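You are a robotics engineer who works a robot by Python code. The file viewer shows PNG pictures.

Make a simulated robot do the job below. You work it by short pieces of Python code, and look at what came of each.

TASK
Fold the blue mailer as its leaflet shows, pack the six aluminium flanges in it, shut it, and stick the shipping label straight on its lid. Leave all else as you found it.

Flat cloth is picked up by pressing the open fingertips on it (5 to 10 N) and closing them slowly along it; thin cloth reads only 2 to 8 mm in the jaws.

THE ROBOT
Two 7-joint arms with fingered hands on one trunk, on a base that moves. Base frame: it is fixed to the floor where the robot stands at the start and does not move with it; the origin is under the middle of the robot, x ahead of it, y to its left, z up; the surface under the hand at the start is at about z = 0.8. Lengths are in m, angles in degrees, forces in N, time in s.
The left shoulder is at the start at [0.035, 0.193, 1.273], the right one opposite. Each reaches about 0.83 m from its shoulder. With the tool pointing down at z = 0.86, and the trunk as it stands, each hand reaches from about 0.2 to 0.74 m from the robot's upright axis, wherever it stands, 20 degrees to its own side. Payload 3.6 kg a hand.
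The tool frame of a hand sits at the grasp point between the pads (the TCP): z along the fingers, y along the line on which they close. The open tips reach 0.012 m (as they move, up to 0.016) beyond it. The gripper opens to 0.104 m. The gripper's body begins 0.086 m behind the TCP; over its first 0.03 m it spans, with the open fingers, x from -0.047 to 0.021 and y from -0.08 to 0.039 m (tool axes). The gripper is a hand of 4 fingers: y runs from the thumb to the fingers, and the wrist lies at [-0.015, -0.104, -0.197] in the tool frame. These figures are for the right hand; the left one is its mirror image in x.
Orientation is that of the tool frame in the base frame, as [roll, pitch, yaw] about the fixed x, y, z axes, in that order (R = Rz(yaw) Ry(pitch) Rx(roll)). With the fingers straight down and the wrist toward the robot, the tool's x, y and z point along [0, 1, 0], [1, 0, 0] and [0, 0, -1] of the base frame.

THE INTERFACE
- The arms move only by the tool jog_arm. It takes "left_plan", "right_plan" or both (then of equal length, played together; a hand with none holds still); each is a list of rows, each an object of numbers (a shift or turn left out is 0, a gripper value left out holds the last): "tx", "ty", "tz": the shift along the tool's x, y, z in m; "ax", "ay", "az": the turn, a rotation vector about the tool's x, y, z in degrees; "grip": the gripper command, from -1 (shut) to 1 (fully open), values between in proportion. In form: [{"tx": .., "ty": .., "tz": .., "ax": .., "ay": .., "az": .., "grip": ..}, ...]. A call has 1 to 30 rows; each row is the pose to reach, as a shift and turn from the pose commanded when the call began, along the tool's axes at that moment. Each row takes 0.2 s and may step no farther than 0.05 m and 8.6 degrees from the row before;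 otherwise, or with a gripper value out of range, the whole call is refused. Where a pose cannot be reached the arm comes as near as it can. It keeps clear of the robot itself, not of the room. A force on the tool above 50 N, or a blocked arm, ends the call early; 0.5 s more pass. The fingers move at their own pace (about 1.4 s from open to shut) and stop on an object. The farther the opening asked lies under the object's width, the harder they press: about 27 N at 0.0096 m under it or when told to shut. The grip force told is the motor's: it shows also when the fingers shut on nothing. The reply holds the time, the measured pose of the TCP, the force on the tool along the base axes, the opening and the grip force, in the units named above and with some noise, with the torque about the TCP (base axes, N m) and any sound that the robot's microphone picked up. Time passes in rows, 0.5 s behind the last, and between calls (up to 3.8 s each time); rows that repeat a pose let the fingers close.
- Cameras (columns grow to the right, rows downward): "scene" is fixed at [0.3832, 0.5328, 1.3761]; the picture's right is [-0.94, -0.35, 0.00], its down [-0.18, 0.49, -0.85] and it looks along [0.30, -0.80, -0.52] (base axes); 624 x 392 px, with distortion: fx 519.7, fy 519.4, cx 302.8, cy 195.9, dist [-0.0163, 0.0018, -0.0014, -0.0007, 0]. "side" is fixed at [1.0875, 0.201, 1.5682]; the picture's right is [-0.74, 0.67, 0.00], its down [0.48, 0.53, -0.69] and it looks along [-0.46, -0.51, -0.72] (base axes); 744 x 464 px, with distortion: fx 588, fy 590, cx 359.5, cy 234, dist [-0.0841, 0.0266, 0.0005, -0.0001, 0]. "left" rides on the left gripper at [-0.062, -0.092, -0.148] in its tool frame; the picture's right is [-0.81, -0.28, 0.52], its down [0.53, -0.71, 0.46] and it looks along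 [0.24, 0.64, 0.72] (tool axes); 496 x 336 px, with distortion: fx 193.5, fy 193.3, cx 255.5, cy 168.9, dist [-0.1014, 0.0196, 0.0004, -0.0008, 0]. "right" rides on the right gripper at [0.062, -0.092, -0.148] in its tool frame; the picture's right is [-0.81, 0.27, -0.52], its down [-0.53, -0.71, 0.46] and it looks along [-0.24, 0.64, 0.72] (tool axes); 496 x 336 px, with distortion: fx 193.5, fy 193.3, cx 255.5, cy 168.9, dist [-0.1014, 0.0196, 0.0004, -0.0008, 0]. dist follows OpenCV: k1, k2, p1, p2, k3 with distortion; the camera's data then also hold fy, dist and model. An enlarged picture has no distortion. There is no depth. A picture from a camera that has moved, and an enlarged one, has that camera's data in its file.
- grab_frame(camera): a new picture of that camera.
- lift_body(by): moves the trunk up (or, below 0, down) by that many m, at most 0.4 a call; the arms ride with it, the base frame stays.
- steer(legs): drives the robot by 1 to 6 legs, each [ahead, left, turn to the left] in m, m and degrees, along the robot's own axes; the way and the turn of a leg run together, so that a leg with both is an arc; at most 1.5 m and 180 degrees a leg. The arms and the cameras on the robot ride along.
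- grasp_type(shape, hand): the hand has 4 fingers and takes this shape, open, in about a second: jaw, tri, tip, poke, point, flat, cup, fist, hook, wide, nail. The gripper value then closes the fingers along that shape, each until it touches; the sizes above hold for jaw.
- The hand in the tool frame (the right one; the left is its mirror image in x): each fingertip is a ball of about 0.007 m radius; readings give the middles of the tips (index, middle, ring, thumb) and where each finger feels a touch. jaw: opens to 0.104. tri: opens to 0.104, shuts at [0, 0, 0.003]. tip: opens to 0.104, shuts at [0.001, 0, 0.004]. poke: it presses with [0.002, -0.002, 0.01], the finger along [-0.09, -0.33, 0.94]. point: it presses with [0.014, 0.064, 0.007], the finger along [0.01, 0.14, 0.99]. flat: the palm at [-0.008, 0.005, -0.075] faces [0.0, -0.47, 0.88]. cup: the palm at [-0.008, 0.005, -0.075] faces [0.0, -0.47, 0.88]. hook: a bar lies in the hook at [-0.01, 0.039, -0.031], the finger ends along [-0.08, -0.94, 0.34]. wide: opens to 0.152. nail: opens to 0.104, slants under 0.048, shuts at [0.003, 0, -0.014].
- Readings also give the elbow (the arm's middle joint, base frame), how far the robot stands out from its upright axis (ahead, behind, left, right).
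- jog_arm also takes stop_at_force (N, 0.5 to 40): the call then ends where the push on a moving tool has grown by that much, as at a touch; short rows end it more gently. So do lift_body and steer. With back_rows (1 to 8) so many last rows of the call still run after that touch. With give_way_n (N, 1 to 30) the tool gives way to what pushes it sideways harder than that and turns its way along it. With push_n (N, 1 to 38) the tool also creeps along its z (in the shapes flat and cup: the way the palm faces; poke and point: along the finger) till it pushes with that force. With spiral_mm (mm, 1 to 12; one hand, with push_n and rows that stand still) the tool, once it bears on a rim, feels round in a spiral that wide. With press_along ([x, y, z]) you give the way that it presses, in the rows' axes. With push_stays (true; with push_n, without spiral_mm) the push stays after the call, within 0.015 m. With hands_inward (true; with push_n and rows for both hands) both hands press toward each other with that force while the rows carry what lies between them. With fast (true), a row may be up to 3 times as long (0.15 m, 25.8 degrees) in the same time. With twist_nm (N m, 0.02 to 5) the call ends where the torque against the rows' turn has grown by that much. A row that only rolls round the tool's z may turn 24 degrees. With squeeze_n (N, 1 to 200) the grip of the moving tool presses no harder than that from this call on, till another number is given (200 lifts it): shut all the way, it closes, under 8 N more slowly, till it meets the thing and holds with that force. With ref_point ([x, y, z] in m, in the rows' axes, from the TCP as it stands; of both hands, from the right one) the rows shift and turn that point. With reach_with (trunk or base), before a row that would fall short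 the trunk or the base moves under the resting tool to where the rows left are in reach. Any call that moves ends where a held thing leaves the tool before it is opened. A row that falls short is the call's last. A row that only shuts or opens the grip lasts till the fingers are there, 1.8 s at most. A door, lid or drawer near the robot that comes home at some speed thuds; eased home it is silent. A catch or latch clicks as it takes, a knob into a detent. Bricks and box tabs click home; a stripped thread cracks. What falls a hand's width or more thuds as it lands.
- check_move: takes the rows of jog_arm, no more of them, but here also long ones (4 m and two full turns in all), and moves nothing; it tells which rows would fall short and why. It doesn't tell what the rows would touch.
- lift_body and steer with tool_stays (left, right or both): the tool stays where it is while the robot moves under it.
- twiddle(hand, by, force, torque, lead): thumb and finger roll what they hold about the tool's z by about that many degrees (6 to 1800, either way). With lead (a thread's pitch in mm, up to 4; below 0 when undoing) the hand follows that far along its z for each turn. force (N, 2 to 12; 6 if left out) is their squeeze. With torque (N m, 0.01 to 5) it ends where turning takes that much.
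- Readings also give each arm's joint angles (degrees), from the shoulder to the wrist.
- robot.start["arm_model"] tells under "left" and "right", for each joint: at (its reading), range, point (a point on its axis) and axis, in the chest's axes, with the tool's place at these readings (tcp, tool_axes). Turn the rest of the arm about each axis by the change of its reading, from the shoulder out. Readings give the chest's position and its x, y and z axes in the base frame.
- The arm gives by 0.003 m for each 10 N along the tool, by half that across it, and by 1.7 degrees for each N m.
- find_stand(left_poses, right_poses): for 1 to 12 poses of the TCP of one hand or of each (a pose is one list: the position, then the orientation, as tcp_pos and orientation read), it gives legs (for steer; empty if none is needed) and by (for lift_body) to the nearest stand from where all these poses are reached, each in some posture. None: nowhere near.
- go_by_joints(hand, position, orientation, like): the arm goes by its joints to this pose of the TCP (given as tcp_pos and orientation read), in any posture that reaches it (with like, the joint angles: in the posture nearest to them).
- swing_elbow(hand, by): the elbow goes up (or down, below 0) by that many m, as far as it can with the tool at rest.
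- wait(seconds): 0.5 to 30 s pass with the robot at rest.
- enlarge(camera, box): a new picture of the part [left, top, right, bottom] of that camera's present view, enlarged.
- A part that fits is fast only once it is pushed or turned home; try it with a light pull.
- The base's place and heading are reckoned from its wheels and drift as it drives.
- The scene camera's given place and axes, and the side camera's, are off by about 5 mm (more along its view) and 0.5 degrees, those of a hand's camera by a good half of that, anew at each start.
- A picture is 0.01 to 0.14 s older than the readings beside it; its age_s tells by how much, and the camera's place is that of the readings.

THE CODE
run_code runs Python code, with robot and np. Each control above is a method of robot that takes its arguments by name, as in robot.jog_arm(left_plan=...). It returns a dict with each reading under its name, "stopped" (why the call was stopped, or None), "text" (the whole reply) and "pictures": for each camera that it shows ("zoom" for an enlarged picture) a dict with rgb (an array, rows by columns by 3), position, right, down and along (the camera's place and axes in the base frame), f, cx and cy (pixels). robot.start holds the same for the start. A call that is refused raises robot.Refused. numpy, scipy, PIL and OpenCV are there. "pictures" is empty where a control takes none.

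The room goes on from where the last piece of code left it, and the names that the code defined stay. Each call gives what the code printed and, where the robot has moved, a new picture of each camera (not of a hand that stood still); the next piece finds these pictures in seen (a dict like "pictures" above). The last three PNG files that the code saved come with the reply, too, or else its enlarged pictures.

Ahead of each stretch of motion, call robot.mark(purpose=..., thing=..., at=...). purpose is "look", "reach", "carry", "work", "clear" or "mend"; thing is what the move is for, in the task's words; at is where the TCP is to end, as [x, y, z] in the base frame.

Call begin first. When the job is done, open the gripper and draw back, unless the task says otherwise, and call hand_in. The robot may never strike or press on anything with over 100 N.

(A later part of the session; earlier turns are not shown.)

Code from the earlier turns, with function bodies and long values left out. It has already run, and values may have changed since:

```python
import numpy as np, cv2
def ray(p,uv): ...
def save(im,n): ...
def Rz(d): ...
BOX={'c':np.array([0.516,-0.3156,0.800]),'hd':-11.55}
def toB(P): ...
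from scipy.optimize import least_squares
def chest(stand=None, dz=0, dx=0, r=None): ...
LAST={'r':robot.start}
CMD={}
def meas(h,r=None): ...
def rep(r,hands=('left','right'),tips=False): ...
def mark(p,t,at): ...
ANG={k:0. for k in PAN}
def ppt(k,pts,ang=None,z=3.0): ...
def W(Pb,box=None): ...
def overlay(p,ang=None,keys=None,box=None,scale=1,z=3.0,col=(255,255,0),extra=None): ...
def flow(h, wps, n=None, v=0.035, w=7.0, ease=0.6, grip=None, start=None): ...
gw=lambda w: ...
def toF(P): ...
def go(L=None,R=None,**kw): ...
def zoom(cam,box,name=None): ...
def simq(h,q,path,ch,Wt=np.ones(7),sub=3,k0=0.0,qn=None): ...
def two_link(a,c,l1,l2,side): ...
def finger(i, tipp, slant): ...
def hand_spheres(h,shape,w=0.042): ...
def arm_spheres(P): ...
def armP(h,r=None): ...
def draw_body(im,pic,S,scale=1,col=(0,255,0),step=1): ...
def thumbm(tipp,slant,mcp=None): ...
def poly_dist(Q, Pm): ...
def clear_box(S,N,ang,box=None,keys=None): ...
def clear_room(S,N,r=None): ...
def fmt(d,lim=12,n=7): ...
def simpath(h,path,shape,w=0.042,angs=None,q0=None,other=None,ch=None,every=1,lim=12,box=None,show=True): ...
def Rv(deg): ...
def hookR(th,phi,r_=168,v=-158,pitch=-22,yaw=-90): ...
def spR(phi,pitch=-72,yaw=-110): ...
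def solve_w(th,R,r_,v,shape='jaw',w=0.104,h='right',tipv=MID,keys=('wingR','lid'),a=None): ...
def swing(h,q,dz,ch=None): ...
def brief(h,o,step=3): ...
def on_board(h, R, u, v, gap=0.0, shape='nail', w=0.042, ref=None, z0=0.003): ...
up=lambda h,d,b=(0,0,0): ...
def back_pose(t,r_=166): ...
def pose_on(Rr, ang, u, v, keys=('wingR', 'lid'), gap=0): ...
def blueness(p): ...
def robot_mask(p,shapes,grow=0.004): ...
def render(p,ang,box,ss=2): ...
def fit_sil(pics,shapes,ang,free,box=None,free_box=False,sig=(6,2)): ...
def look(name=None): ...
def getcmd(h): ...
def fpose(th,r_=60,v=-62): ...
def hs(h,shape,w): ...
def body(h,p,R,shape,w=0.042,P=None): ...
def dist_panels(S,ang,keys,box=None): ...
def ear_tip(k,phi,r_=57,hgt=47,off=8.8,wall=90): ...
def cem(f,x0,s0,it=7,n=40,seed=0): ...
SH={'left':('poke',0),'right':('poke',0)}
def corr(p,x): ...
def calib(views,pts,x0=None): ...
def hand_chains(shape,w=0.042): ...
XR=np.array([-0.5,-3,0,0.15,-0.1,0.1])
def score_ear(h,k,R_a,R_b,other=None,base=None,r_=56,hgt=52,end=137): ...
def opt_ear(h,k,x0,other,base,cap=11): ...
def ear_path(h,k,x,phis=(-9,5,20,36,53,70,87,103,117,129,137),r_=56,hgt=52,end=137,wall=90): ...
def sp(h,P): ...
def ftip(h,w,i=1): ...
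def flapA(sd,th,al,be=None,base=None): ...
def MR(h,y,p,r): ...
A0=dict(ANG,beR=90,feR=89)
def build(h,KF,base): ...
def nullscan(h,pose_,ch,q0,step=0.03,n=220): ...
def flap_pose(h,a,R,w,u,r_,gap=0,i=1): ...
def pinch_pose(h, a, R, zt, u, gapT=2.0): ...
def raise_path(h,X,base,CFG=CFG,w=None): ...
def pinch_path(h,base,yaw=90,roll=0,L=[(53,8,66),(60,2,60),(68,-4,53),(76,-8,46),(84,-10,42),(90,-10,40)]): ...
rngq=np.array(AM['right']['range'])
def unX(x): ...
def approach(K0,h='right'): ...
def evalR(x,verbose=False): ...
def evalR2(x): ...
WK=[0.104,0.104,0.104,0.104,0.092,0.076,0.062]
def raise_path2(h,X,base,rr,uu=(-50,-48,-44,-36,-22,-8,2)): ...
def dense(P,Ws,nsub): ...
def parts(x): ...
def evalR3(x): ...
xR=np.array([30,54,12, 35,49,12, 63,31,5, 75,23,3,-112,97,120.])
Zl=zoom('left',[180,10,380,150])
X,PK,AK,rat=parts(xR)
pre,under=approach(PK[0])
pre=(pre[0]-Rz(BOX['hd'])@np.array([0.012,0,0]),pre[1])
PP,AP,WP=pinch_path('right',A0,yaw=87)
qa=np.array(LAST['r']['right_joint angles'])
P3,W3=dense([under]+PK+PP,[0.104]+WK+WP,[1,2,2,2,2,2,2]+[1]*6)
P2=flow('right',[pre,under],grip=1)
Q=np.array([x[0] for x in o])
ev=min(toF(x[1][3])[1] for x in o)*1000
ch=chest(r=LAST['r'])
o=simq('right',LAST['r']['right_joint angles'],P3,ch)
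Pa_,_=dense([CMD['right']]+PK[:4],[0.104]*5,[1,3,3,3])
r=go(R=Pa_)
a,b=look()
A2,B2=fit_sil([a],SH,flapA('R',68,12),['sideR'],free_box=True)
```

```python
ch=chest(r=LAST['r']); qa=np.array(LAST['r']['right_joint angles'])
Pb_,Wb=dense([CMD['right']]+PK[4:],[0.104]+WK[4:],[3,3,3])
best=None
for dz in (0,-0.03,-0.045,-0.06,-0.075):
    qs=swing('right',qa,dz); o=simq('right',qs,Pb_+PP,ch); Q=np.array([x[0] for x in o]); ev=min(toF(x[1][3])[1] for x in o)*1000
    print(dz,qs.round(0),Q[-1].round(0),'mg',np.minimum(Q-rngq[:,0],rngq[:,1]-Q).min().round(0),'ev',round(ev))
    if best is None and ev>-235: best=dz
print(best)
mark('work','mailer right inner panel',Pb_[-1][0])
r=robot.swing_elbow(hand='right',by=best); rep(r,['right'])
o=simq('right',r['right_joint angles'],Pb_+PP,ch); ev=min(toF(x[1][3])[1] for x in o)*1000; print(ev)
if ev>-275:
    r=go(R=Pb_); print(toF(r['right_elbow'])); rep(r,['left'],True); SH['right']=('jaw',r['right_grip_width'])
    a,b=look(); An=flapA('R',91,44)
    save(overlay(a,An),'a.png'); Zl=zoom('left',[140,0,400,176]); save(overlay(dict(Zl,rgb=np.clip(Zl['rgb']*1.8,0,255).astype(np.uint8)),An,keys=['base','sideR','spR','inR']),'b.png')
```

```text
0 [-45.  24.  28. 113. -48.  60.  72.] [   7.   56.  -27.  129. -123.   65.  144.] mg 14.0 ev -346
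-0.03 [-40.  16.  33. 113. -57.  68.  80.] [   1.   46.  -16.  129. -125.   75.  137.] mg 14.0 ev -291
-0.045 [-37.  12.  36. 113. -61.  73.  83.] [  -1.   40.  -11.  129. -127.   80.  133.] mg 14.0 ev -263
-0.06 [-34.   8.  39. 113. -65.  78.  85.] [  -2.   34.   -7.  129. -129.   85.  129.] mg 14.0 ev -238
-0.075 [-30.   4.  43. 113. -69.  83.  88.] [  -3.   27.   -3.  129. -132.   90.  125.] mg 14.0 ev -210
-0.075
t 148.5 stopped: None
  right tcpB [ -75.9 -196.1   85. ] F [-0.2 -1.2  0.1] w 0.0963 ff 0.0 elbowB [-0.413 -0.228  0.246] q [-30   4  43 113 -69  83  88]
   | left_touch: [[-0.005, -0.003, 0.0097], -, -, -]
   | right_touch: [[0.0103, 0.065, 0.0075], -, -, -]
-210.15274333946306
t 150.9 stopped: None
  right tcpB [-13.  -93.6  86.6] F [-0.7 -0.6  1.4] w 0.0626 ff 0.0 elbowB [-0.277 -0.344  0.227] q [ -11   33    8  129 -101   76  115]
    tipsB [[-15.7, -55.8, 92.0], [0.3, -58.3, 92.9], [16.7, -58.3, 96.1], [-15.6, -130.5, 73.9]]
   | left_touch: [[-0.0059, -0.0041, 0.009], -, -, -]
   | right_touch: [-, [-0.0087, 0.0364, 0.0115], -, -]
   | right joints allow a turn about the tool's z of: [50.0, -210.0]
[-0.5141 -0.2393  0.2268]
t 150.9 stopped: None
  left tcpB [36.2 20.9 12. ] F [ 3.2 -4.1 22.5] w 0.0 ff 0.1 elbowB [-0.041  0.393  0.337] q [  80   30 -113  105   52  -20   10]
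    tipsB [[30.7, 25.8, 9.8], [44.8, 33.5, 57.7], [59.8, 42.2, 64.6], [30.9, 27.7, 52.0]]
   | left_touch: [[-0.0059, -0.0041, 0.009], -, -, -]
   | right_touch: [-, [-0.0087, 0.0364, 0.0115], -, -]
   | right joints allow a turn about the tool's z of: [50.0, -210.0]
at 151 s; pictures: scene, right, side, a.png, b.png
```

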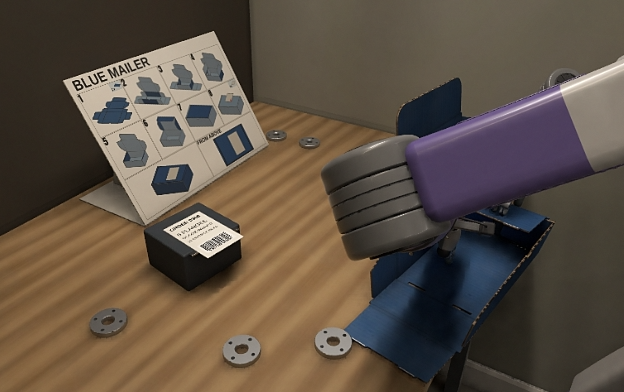

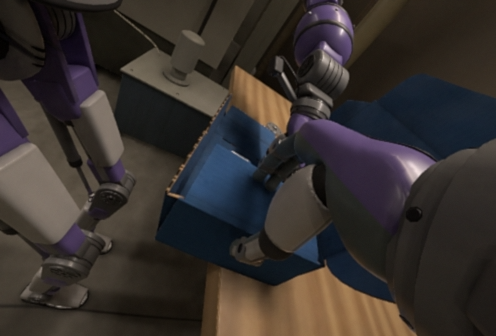

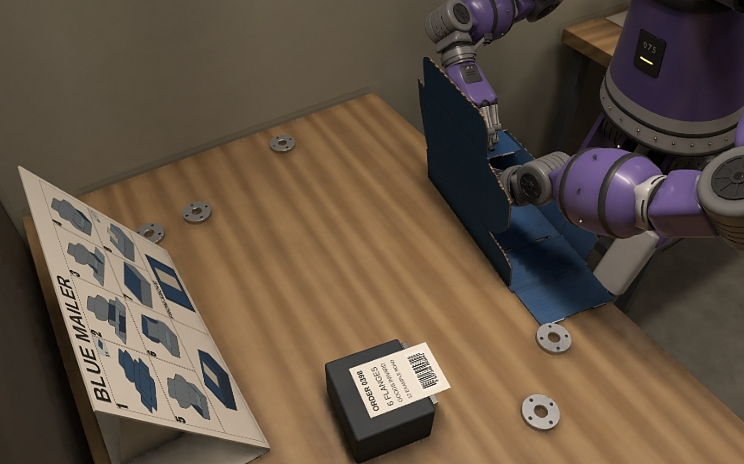

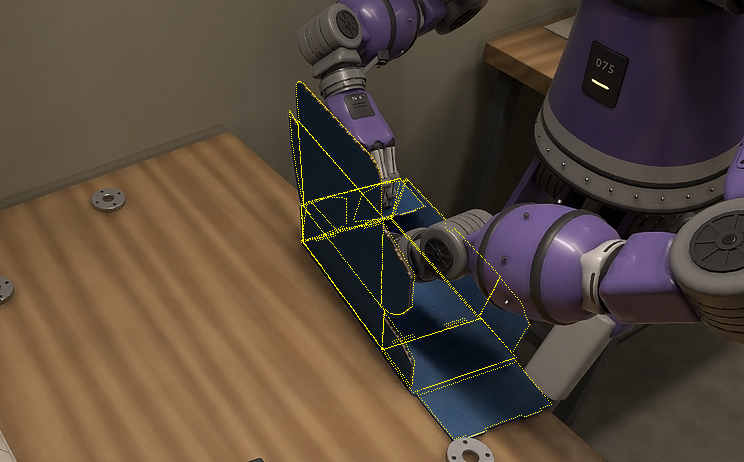

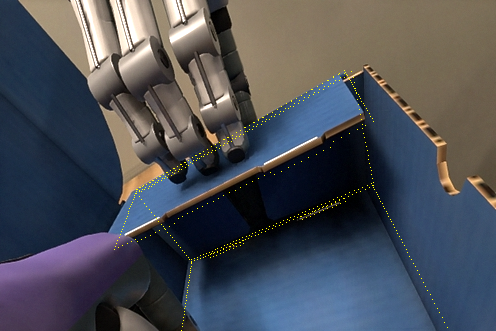

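```python
Wq=[0.062,0.062]+WP[1:5]
Pc_,Wc=dense([CMD['right']]+PP[:5],Wq,[1,1,2,2,3]); print(np.round(Wc,4))
Pc_=Pc_+[Pc_[-1]]
mark('work','mailer right inner panel',Pc_[-1][0])
r=go(R=Pc_,squeeze_n=18); print(toF(r['right_elbow'])); rep(r,['left'],True); SH['right']=('jaw',r['right_grip_width'])
def bright(p,g=1.8): return dict(p,rgb=np.clip(p['rgb']*g,0,255).astype(np.uint8))
a,b=look(); An=flapA('R',90,84)
save(overlay(a,An),'a.png'); Zl=zoom('left',[190,20,370,150]); save(bright(Zl,2.2)['rgb'],'b.png')
```

```text
[0.062  0.056  0.052  0.048  0.042  0.036  0.0317 0.0273 0.023 ]
t 153.3 stopped: stopped in row 10 (right hand): the held thing left the tool; the commanded pose is now the measured one
  right tcpB [  -6.2 -103.    47.7] F [0.2 2.6 2.3] w 0.0373 ff 5.1 elbowB [-0.235 -0.341  0.218] q [  -2   35   -8  131 -127   84  130]
    tipsB [[-10.9, -78.2, 41.6], [5.8, -77.9, 40.3], [21.8, -80.4, 43.6], [-7.4, -125.2, 48.8]]
   | left_touch: [[-0.0057, -0.0047, 0.0082], -, [0.0386, 0.0266, -0.0346], -]
   | right_touch: [[0.0055, 0.0214, 0.0066], [-0.0138, 0.0252, 0.0101], [-0.0273, 0.0202, 0.0038], [0.0011, -0.0149, 0.0017]]
   | right joints allow a turn about the tool's z of: [40.0, -260.0]
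   | stopped in row 10 (right hand): the held thing left the tool; the commanded pose is now the measured one
[-0.4715 -0.243   0.2176]
t 153.3 stopped: stopped in row 10 (right hand): the held thing left the tool; the commanded pose is now the measured one
  left tcpB [36.2 20.9 11.8] F [ 2.3 -4.3 22.1] w 0.0 ff 0.1 elbowB [-0.043  0.392  0.335] q [  80   30 -113  105   52  -20   10]
    tipsB [[32.2, 24.8, 11.4], [44.9, 33.5, 57.5], [60.2, 42.0, 65.0], [30.9, 27.7, 51.8]]
   | left_touch: [[-0.0057, -0.0047, 0.0082], -, [0.0386, 0.0266, -0.0346], -]
   | right_touch: [[0.0055, 0.0214, 0.0066], [-0.0138, 0.0252, 0.0101], [-0.0273, 0.0202, 0.0038], [0.0011, -0.0149, 0.0017]]
   | right joints allow a turn about the tool's z of: [40.0, -260.0]
   | stopped in row 10 (right hand): the held thing left the tool; the commanded pose is now the measured one
at 153 s; pictures: scene, right, side, a.png, b.png
```

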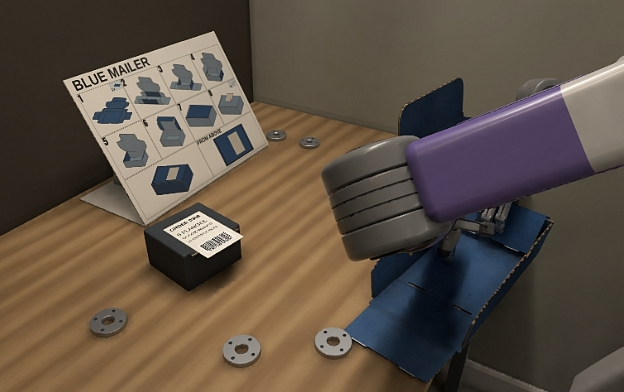

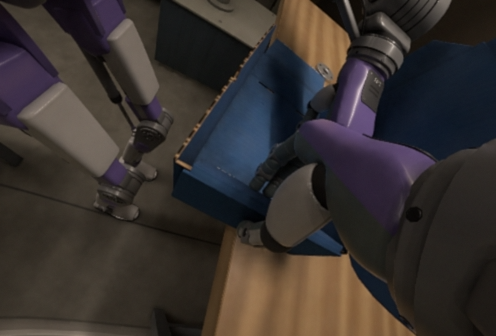

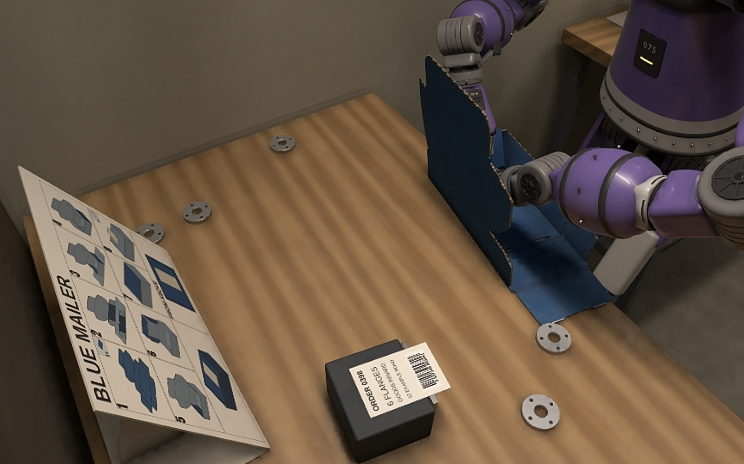

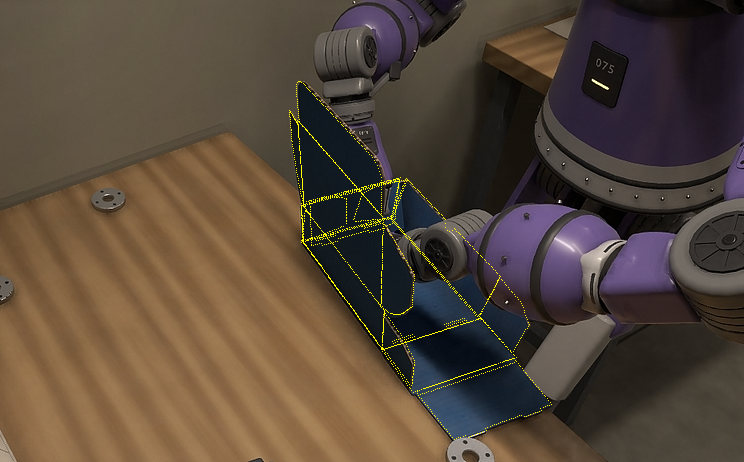

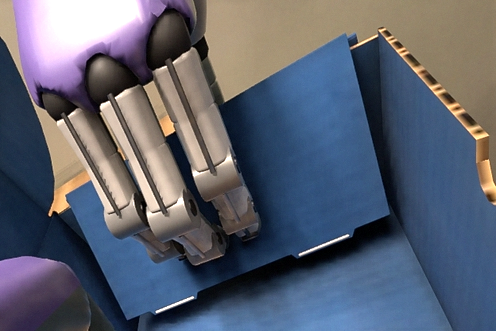

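```python
print(getcmd('right'),getcmd('left'))
for p in PP: print((toB(p[0])*1000).round(1))
Pd_,Wd=dense([CMD['right']]+PP[4:6],[0.037,WP[4],0.011],[3,3]); Pd_+= [(Pd_[-1][0],Pd_[-1][1],gw(0.004))]*2
pl=meas('left')[0]; RL=CMD['left'][1]
Lup=flow('left',[(pl+Rz(BOX['hd'])@np.array([-0.003,0.001,0.008]),RL),(pl+Rz(BOX['hd'])@np.array([-0.02,0.008,0.03]),RL)],n=5)
mark('work','mailer right inner panel',Pd_[-1][0])
r=go(Lup,Pd_,squeeze_n=18); SH['right']=('jaw',r['right_grip_width'])
a,b=look(); An=flapA('R',90,90)
A2,B2=fit_sil([a],SH,An,['back','lid','front'],free_box=True)
save(overlay(a,A2,box=B2),'a.png'); Zl=zoom('left',[190,40,370,170]); save(bright(Zl,2.2)['rgb'],'b.png')
```

```text
[-0.3783 -1.3159 -1.0678] [ -0.2985   5.3853 -11.6908]
[ -6.1 -92.2  73.2]
[ -6.2 -94.1  63.2]
[ -6.4 -98.   52.8]
[  -6.7 -104.    44.5]
[  -7.  -110.5   40.7]
[  -7.3 -115.4   39.6]
t 155.8 stopped: None
  left tcpB [15.5 29.6 42.9] F [ 0.5  0.3 -0.6] w 0.0 ff 0.1 elbowB [-0.052  0.413  0.345] q [  80   35 -110  114   48  -27   14]
    tipsB [[13.0, 28.7, 39.6], [24.4, 41.5, 88.7], [39.8, 49.9, 96.3], [10.4, 35.8, 83.1]]
  right tcpB [  -5.5 -113.1   42.8] F [0.9 2.8 8.1] w 0.0284 ff 17.7 elbowB [-0.239 -0.341  0.218] q [  -2   35   -7  130 -128   84  130]
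    tipsB [[-10.0, -94.0, 36.5], [6.3, -91.4, 35.2], [23.5, -94.4, 39.3], [-5.9, -128.9, 42.9]]
   | left_mean force: [0.11, 0.09, -0.39]
   | right_mean force: [1.71, 2.9, 7.6]
   | right_touch: [[0.0056, 0.016, 0.0053], [-0.0141, 0.0205, 0.0104], [-0.0275, 0.016, 0.0026], [0.0005, -0.0107, 0.0013]]
   | left joints allow a turn about the tool's z of: [10.0, -120.0]
   | right joints allow a turn about the tool's z of: [40.0, -260.0]
sil {'back': 83.7, 'lid': -1.6, 'front': 87.3} box [-181.3   45.6    0. ] -10.99
at 156 s; pictures: scene, right, left, side, a.png, b.png
```

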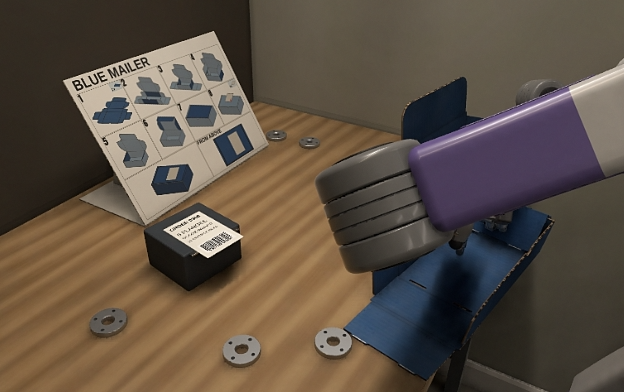

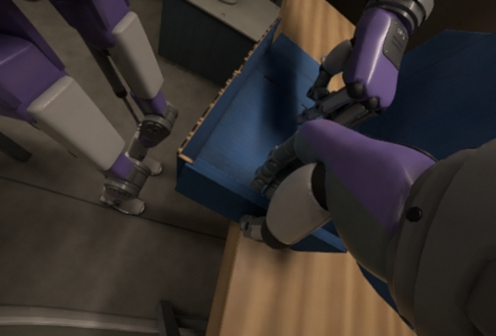

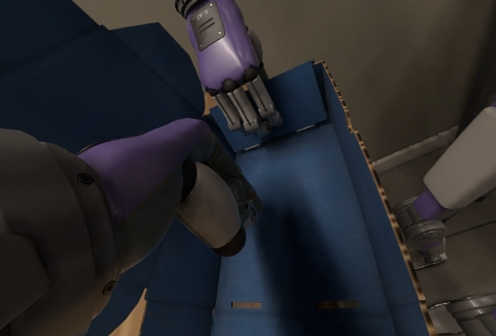

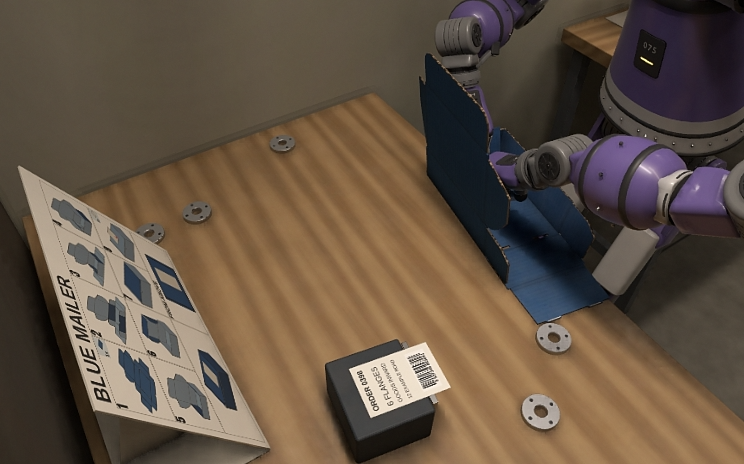

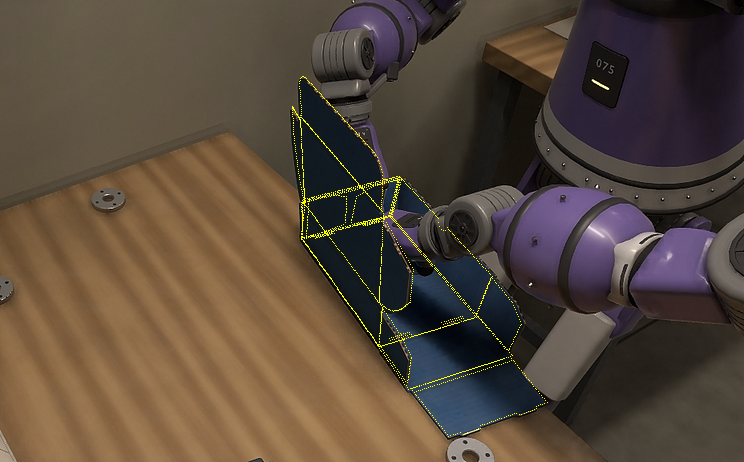

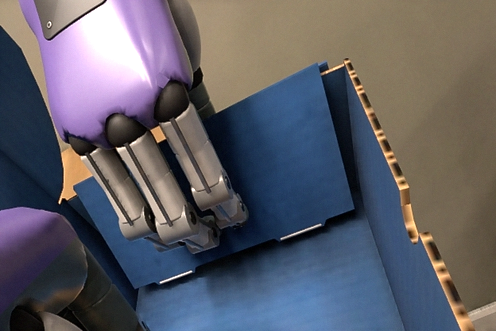

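```python
BOX.update(B2); ANG.update(back=83.7,lid=-1.6,front=84)
Z1=zoom('left',[265,50,355,150]); Z2=zoom('right',[160,130,290,240]); Z3=zoom('scene',[480,195,570,275])
for Z,n,g in ((Z1,'a.png',2.4),(Z2,'b.png',2.2),(Z3,'c.png',2.2)):
    save(cv2.resize(bright(Z,g)['rgb'],None,fx=2,fy=2,interpolation=cv2.INTER_CUBIC),n); print(Z['rgb'].shape)
```

```text
(331, 496, 3)
(331, 496, 3)
(388, 624, 3)
at 156 s; pictures: a.png, b.png, c.png
```

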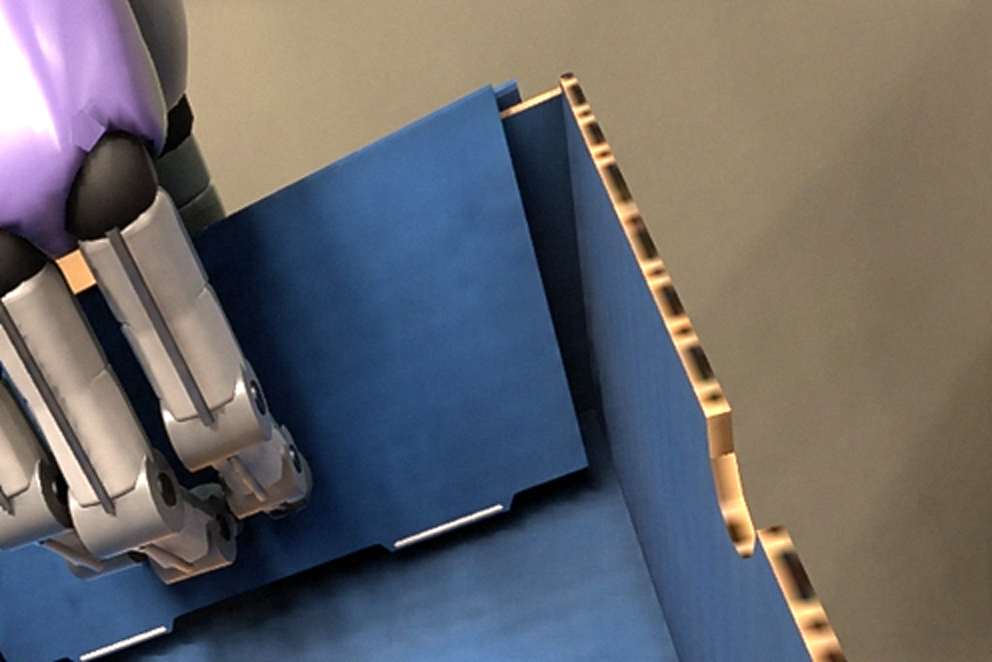

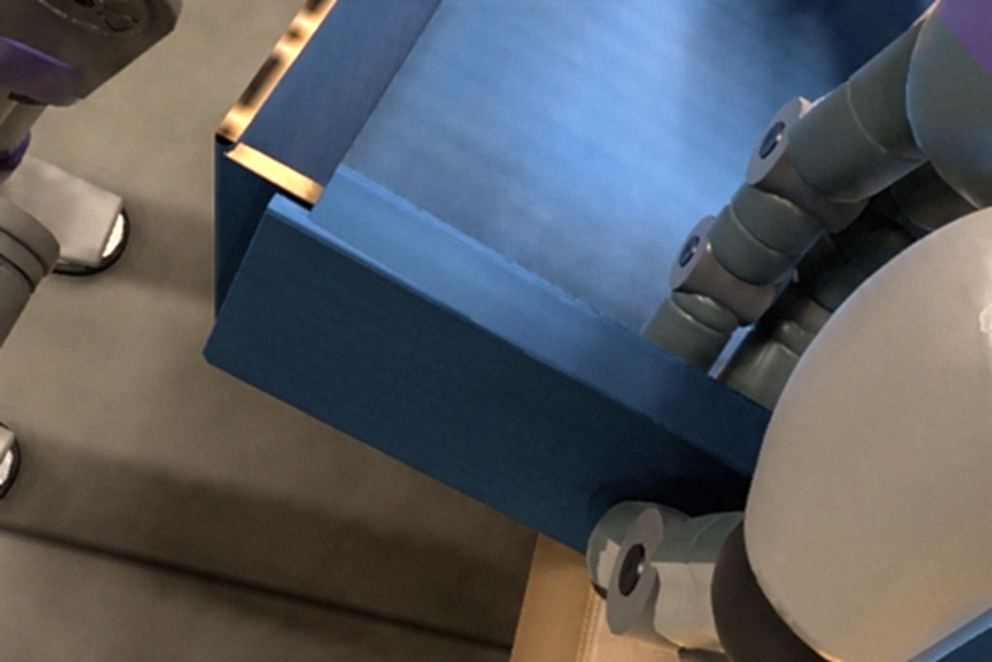

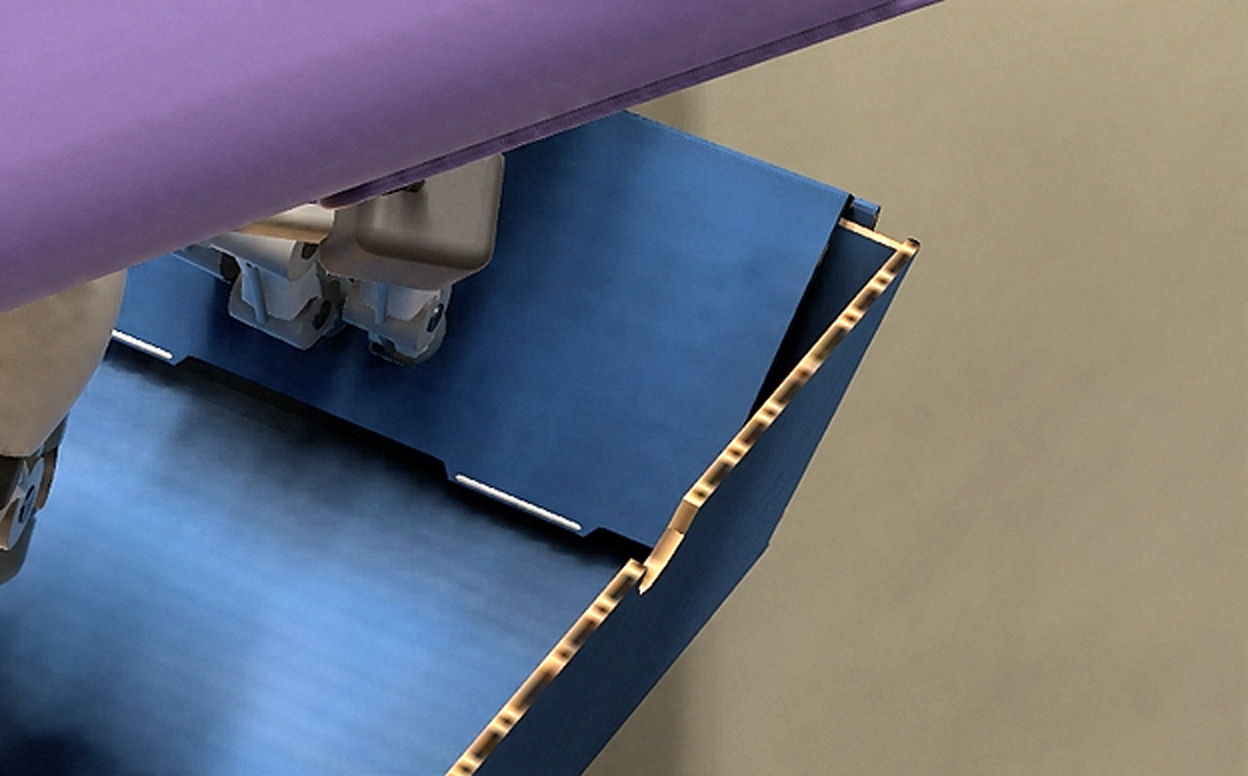

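```python
Z2c=corr(Z2,XR)
h2=lambda x,y:((x+0.5)/2-0.5,(y+0.5)/2-0.5)
obs=[(0,'inR',(-74,-201.5,0),h2(494,90)),(0,'inR',(-71,-274.5,0),h2(588,466)),(0,'inR',(-53,-278,0),h2(508,512)),(0,'inR',(-28,-278,0),h2(393,551)),(0,'inR',(28,-278,0),h2(170,635)),
 (0,'front',(-151.5,-116,1.5),h2(567,75)),(0,'sideR',(-78,-195,3),h2(517,86)),(0,'front',(-151.5,-10.5,3),h2(706,417)),(0,'front',(-151.5,10.5,3),h2(758,534)),(0,'base',(-75.5,-114,3),h2(594,412)),
 (2,'inR',(-74,-201.5,0),h2(850,195)),(2,'inR',(-53,-278,0),h2(583,535)),(2,'inR',(-28,-278,0),h2(445,474)),(2,'inR',(28,-278,0),h2(176,364)),(2,'front',(-151.5,-116,1.5),h2(914,241)),(2,'sideR',(-78,-195,3),h2(878,207)),(2,'base',(-78,-119,0.5),h2(768,548)),(2,'front',(-151.5,-10.5,3),h2(683,499)),(2,'front',(-151.5,10.5,3),h2(631,560)),
 (1,'sideR',(-78,-118.5,0),h2(204,354)),(1,'sideR',(-78,-195,0),h2(269,207)),(1,'inR',(-71,-274.5,0),h2(343,165)),(1,'front',(-151.5,-116,1.5),h2(226,138)),(1,'spR',(-74,-195,0),h2(309,215))]
def fit_multi(pics,obs,ang,free,box=None,prior=0.15):
    box=box or BOX; n=len(free)
    def un(x): return dict(ang,**{k:ang[k]+v for k,v in zip(free,x)})
    def res(x):
        a=un(x); e=[]
        for i,k,q,uv in obs:
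            p=pics[i]; o=x[n+4*i:n+4*i+4]; bx={'c':box['c']+o[:3]/1000,'hd':box['hd']+o[3]*0.2}
            P=W(ppt(k,[q],a),bx)[0]; d=ray(p,uv); v=P-p['position']; e.append((v-d*(v@d))*1000)
        return np.concatenate(e+[prior*x[n:],0.002*x[:n]])
    s=least_squares(res,np.zeros(n+4*len(pics))); a=un(s.x)
    print({k:round(float(a[k]),1) for k in free},'offs',s.x[n:].round(1),'res',np.linalg.norm(s.fun[:3*len(obs)].reshape(-1,3),axis=1).round(1))
    return a,[{'c':box['c']+s.x[n+4*i:n+4*i+3]/1000,'hd':box['hd']+s.x[n+4*i+3]*0.2} for i in range(len(pics))]
Af,Bs=fit_multi([Z1,Z2c,Z3],obs,dict(flapA('R',90,85,75),front=80),['sideR','spR','inR','front'])
print('tab',ppt('inR',[(40,-278,1.5)],Af)*1000,'hinge',ppt('inR',[(0,-201.5,1.5)],Af)*1000)
for Z,bx,n in zip((Z1,Z2c,Z3),Bs,('a.png','b.png','c.png')): save(overlay(bright(Z,2.3),Af,keys=['base','front','feR','sideR','spR','inR'],box=bx,scale=2,z=0),n)
```

```text
{'sideR': 88.6, 'spR': 60.7, 'inR': 95.9, 'front': 82.8} offs [ 3.  -2.7 -0.3  2.1 -1.1  7.5 -0.2  8.5  6.2 -4.5 -3.3 -0.4] res [0.8 0.6 0.1 0.6 0.1 0.7 0.7 0.8 0.6 0.5 0.6 0.7 1.2 1.  0.2 0.3 1.3 0.4 0.3 0.7 0.4 2.1 0.5 0.6]
tab [[ 40.     -82.7653  11.8102]] hinge [[   0.     -114.7742   81.2917]]
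at 156 s; pictures: a.png, b.png, c.png
```

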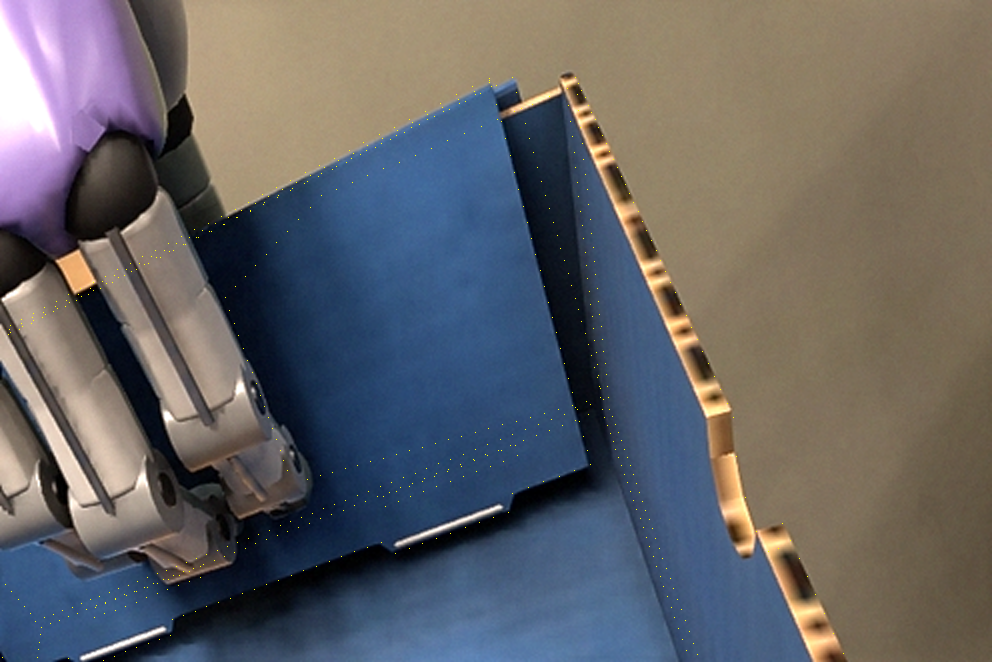

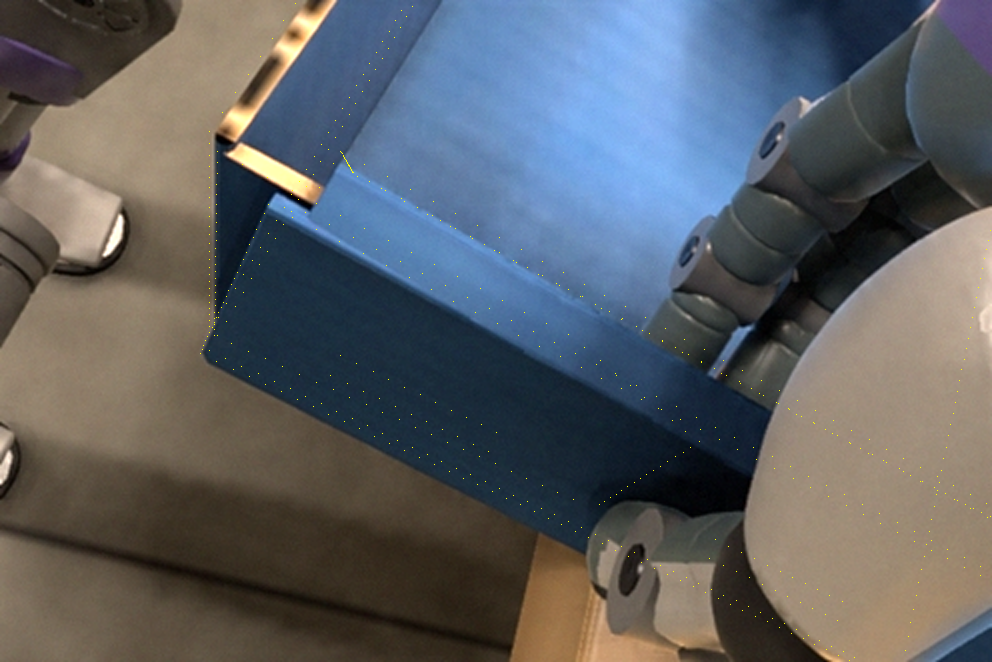

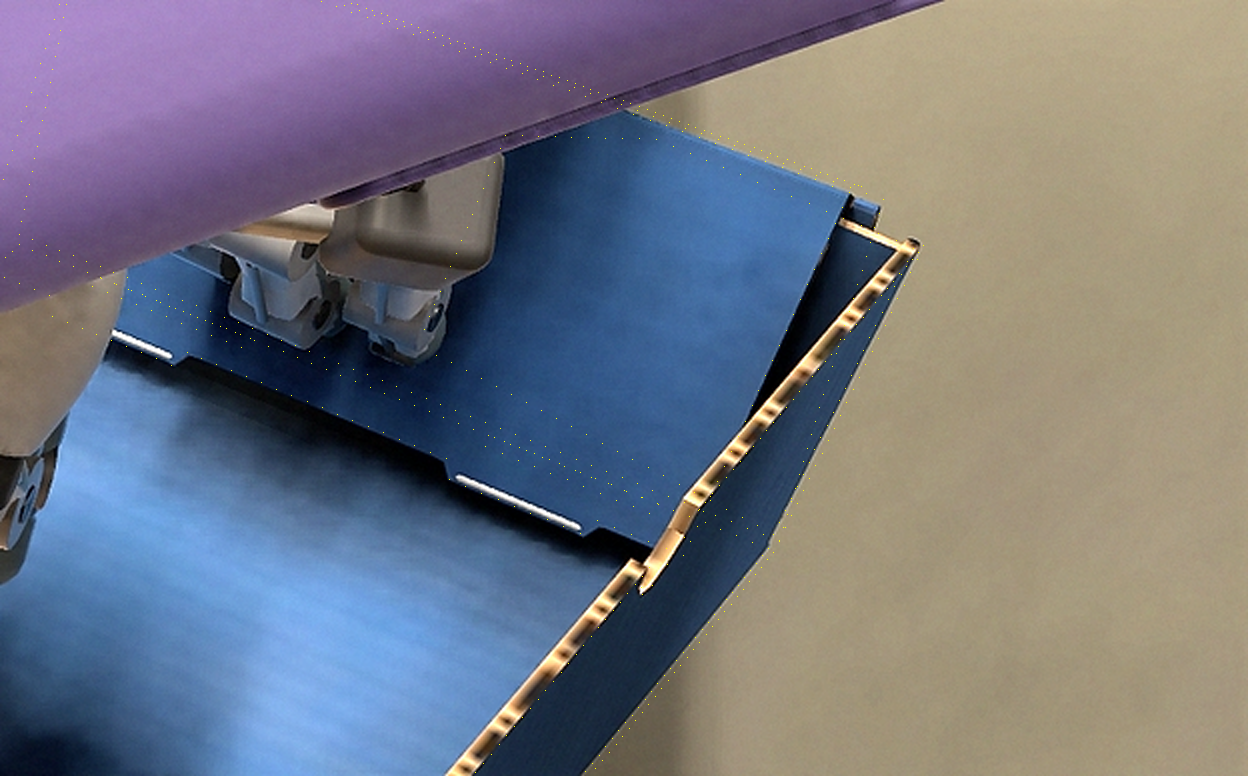

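```python
r=robot.wait(seconds=0.5); rep(r,['right'],True)
Z4=zoom('right',[280,190,400,290]); Z5=zoom('left',[190,95,270,175]); Z6=zoom('side',[440,190,560,310])
for Z,n,g in ((Z4,'a.png',2.6),(Z5,'b.png',2.6),(Z6,'c.png',2.2)):
    save(cv2.resize(bright(Z,g)['rgb'],None,fx=2,fy=2,interpolation=cv2.INTER_CUBIC),n); print(Z['rgb'].shape)
```

```text
t 156.3 stopped: None
  right tcpB [  -3.8 -108.1   42.7] F [0.8 2.4 8.1] w 0.0282 ff 17.7 elbowB [-0.234 -0.339  0.218] q [  -2   35   -7  130 -128   84  130]
    tipsB [[-8.7, -89.1, 36.4], [7.5, -87.6, 35.3], [23.2, -89.4, 39.7], [-4.0, -123.9, 42.8]]
   | left_mean force: [0.15, -0.1, -0.08]
   | right_mean force: [2.44, 2.39, 7.57]
   | right_touch: [[0.006, 0.0154, 0.0049], [-0.0142, 0.0203, 0.0104], [-0.0282, 0.0164, 0.0022], [0.0017, -0.0111, 0.0012]]
(331, 496, 3)
(331, 496, 3)
(462, 744, 3)
at 156 s; pictures: scene, side, a.png, b.png, c.png
```

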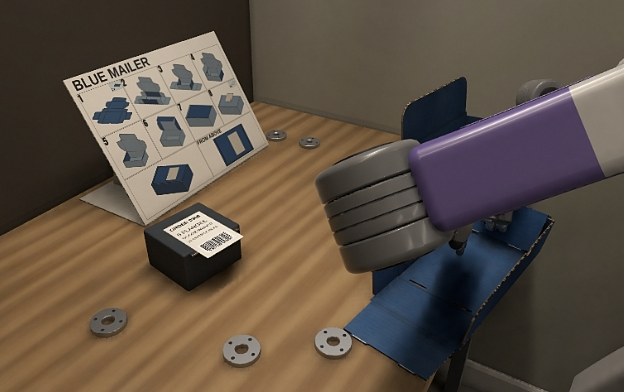

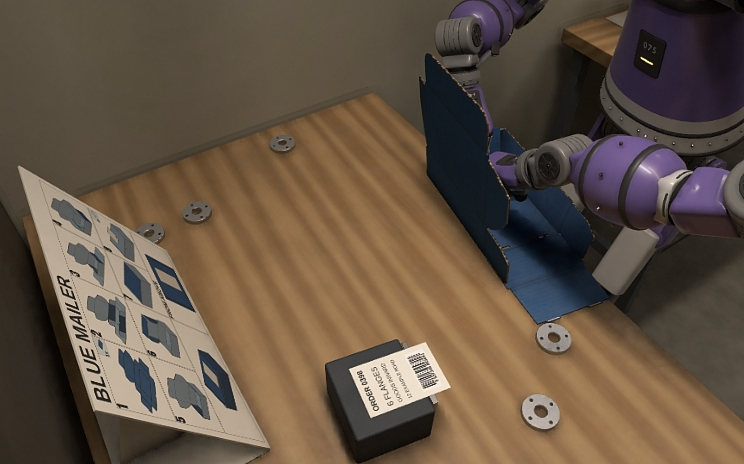

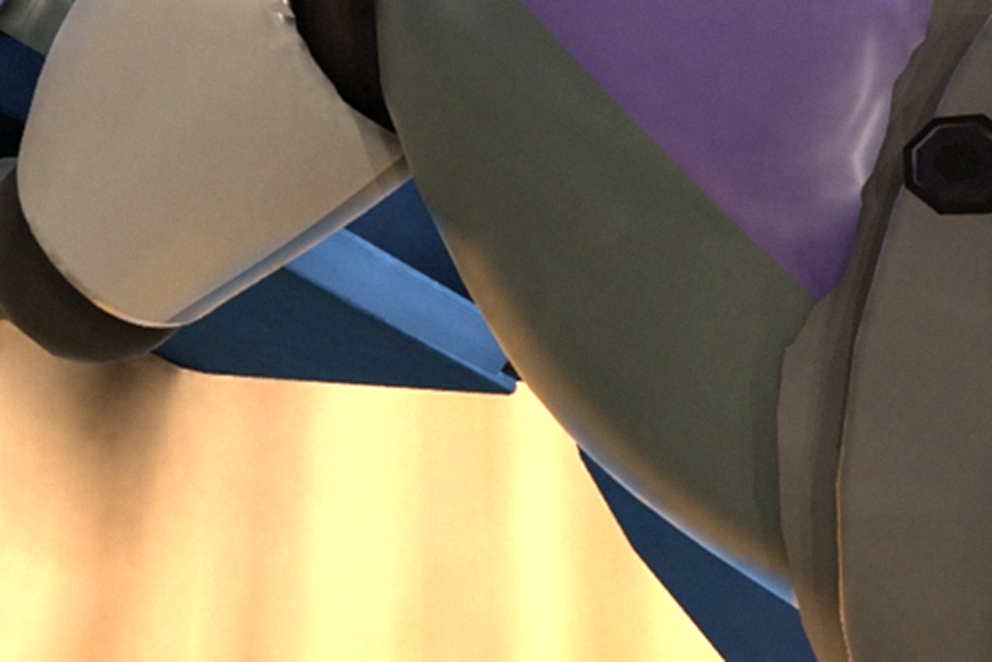

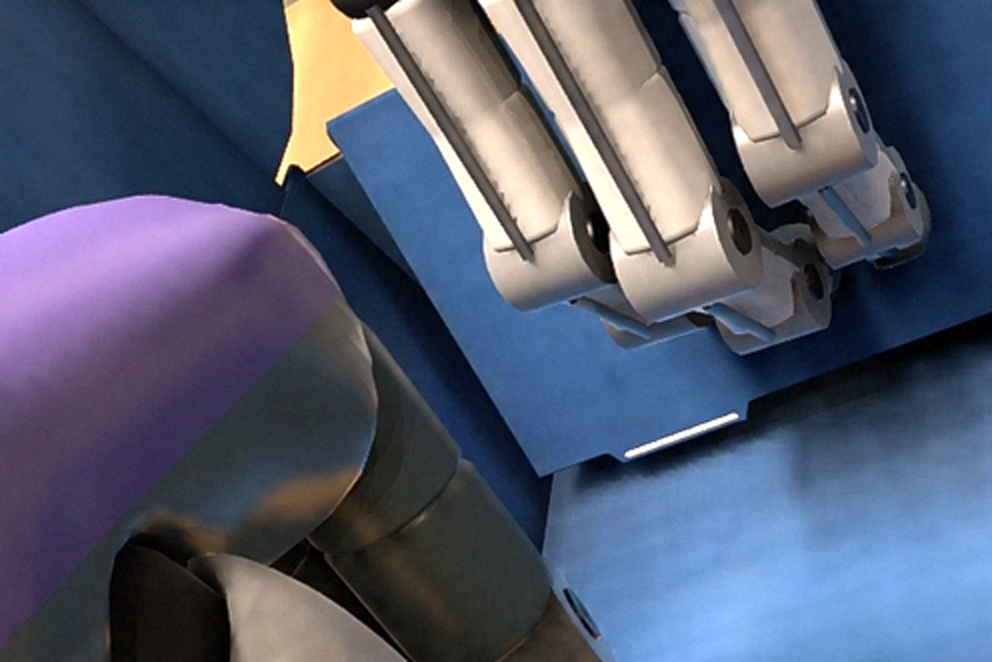

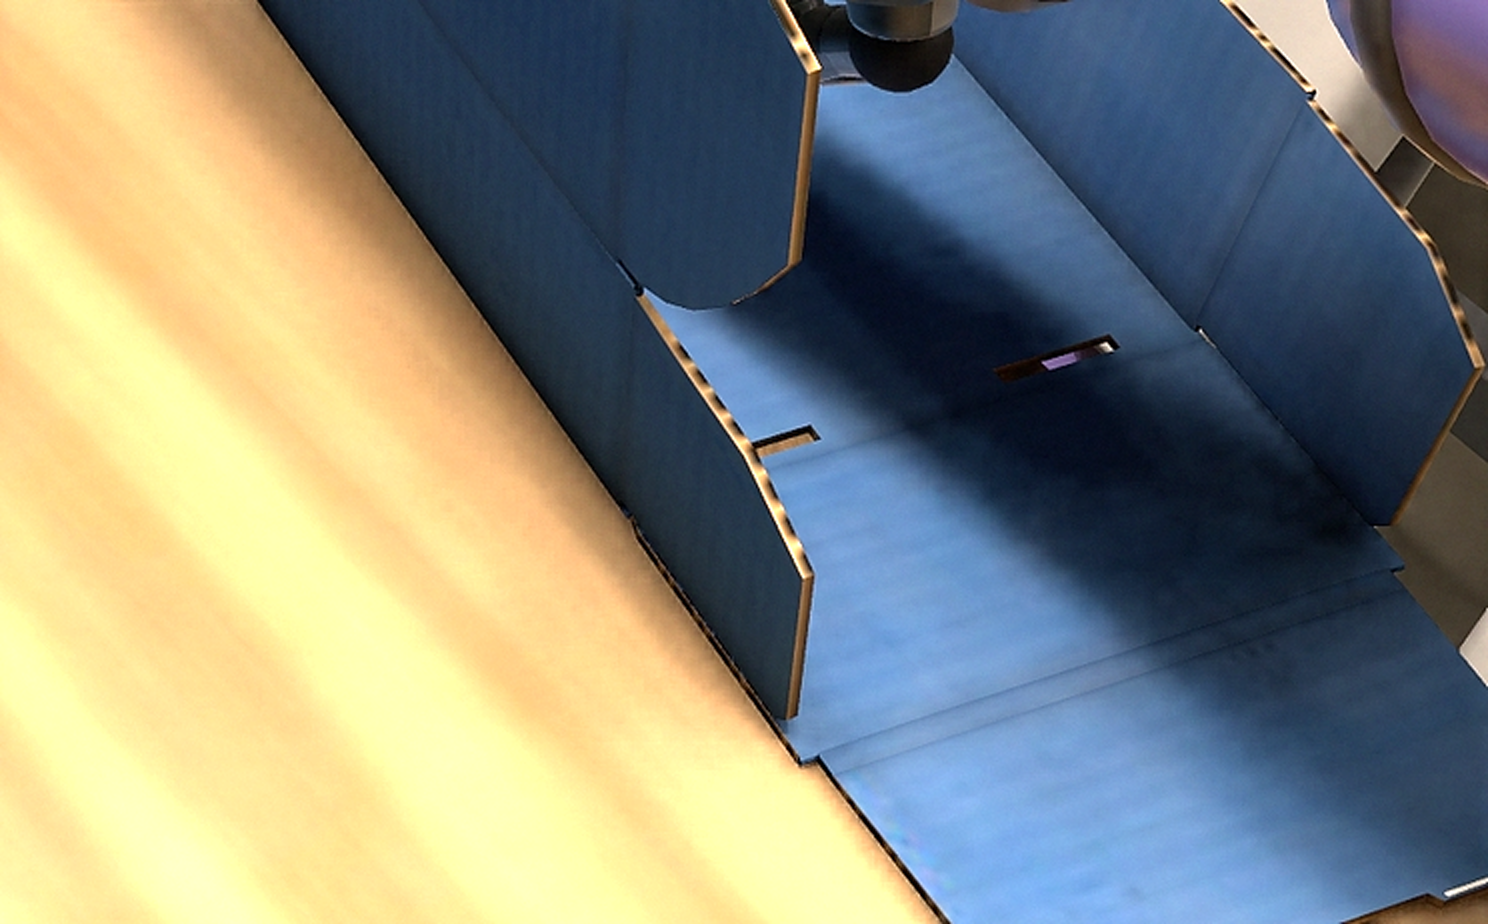

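```python
obs6=[(0,'beL',(151,115.5,1.5),h2(641,293)),(0,'beL',(147.5,163,1.5),h2(747,453)),(0,'beL',(134,188,1.5),h2(808,575)),(0,'beL',(84,188,1.5),h2(792,718)),
(0,'sideL',(78,195,3),h2(802,760)),(0,'sideL',(-78,195,3),h2(1403,567)),(0,'spL',(74,195,3),h2(820,755)),(0,'feL',(-149.5,115.5,1.5),h2(1313,101)),(0,'feL',(-146,163,1.5),h2(1428,240)),(0,'feL',(-132,188,1.5),h2(1480,367)),(0,'feL',(-84,188,1.5),h2(1394,524)),(0,'sideL',(78,118.5,3),h2(636,530)),(0,'sideL',(-78,118.5,3),h2(1212,343))]
Ag,Bg=fit_multi([Z6],obs6,dict(Af),['front','back','beL','feL'])
Ag,Bg=fit_multi([Z6],obs6,dict(Af),['front','back'])
for k,pts in (('beR',[(151,-115.5),(147.5,-163)]),('feR',[(-149.5,-115.5),(-146,-163)])): print(k,(ppt(k,pts,Ag,1.5)*1000).round(1))
obs5=obs+[(3,'inR',(74,-201.5,0),h2(327,130)),(3,'inR',(71,-274.5,0),h2(540,476)),(3,'inR',(53,-278,0),h2(624,464)),(3,'inR',(28,-278,0),h2(746,419)),(3,'beR',(151,-115.5,3),h2(306,174)),(3,'back',(153,-107.5,3),h2(279,185))]
Ah,Bh=fit_multi([Z1,Z2c,Z3,Z5],obs5,dict(Ag),['sideR','spR','inR','front','back'])
```

```text
{'front': 81.9, 'back': 82.8, 'beL': -0.2, 'feL': -0.2} offs [ 2.6  1.5 -1.8  1.5] res [0.4 1.1 1.  0.6 0.7 1.  0.3 0.5 2.6 1.3 0.3 3.9 2.1]
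{'front': 81.8, 'back': 82.6} offs [ 2.8  1.6 -1.4  1.4] res [0.6 1.1 1.  0.6 0.7 1.  0.3 0.4 2.6 1.3 0.4 4.  2.1]
beR [[  86.5 -115.5   74.9]
 [  38.9 -115.5   77.5]]
feR [[ -87.3 -115.5   73.3]
 [ -39.8 -116.3   76.6]]
{'sideR': 88.7, 'spR': 62.6, 'inR': 94.5, 'front': 82.7, 'back': 82.6} offs [ 3.1 -2.6 -0.1  1.9 -1.2  7.4  0.3  8.7  6.3 -4.2 -3.  -0.6  2.1 -1.2  1.9  3.3] res [0.7 0.5 0.1 0.6 0.2 0.6 0.8 0.8 0.6 0.4 0.5 0.6 1.3 1.  0.3 0.3 1.3 0.4 0.4 0.7 0.5 2.2 0.5 0.6 1.3 0.7 0.3 0.3 1.3 1.7]
at 156 s; pictures: none, as the robot has not moved
```

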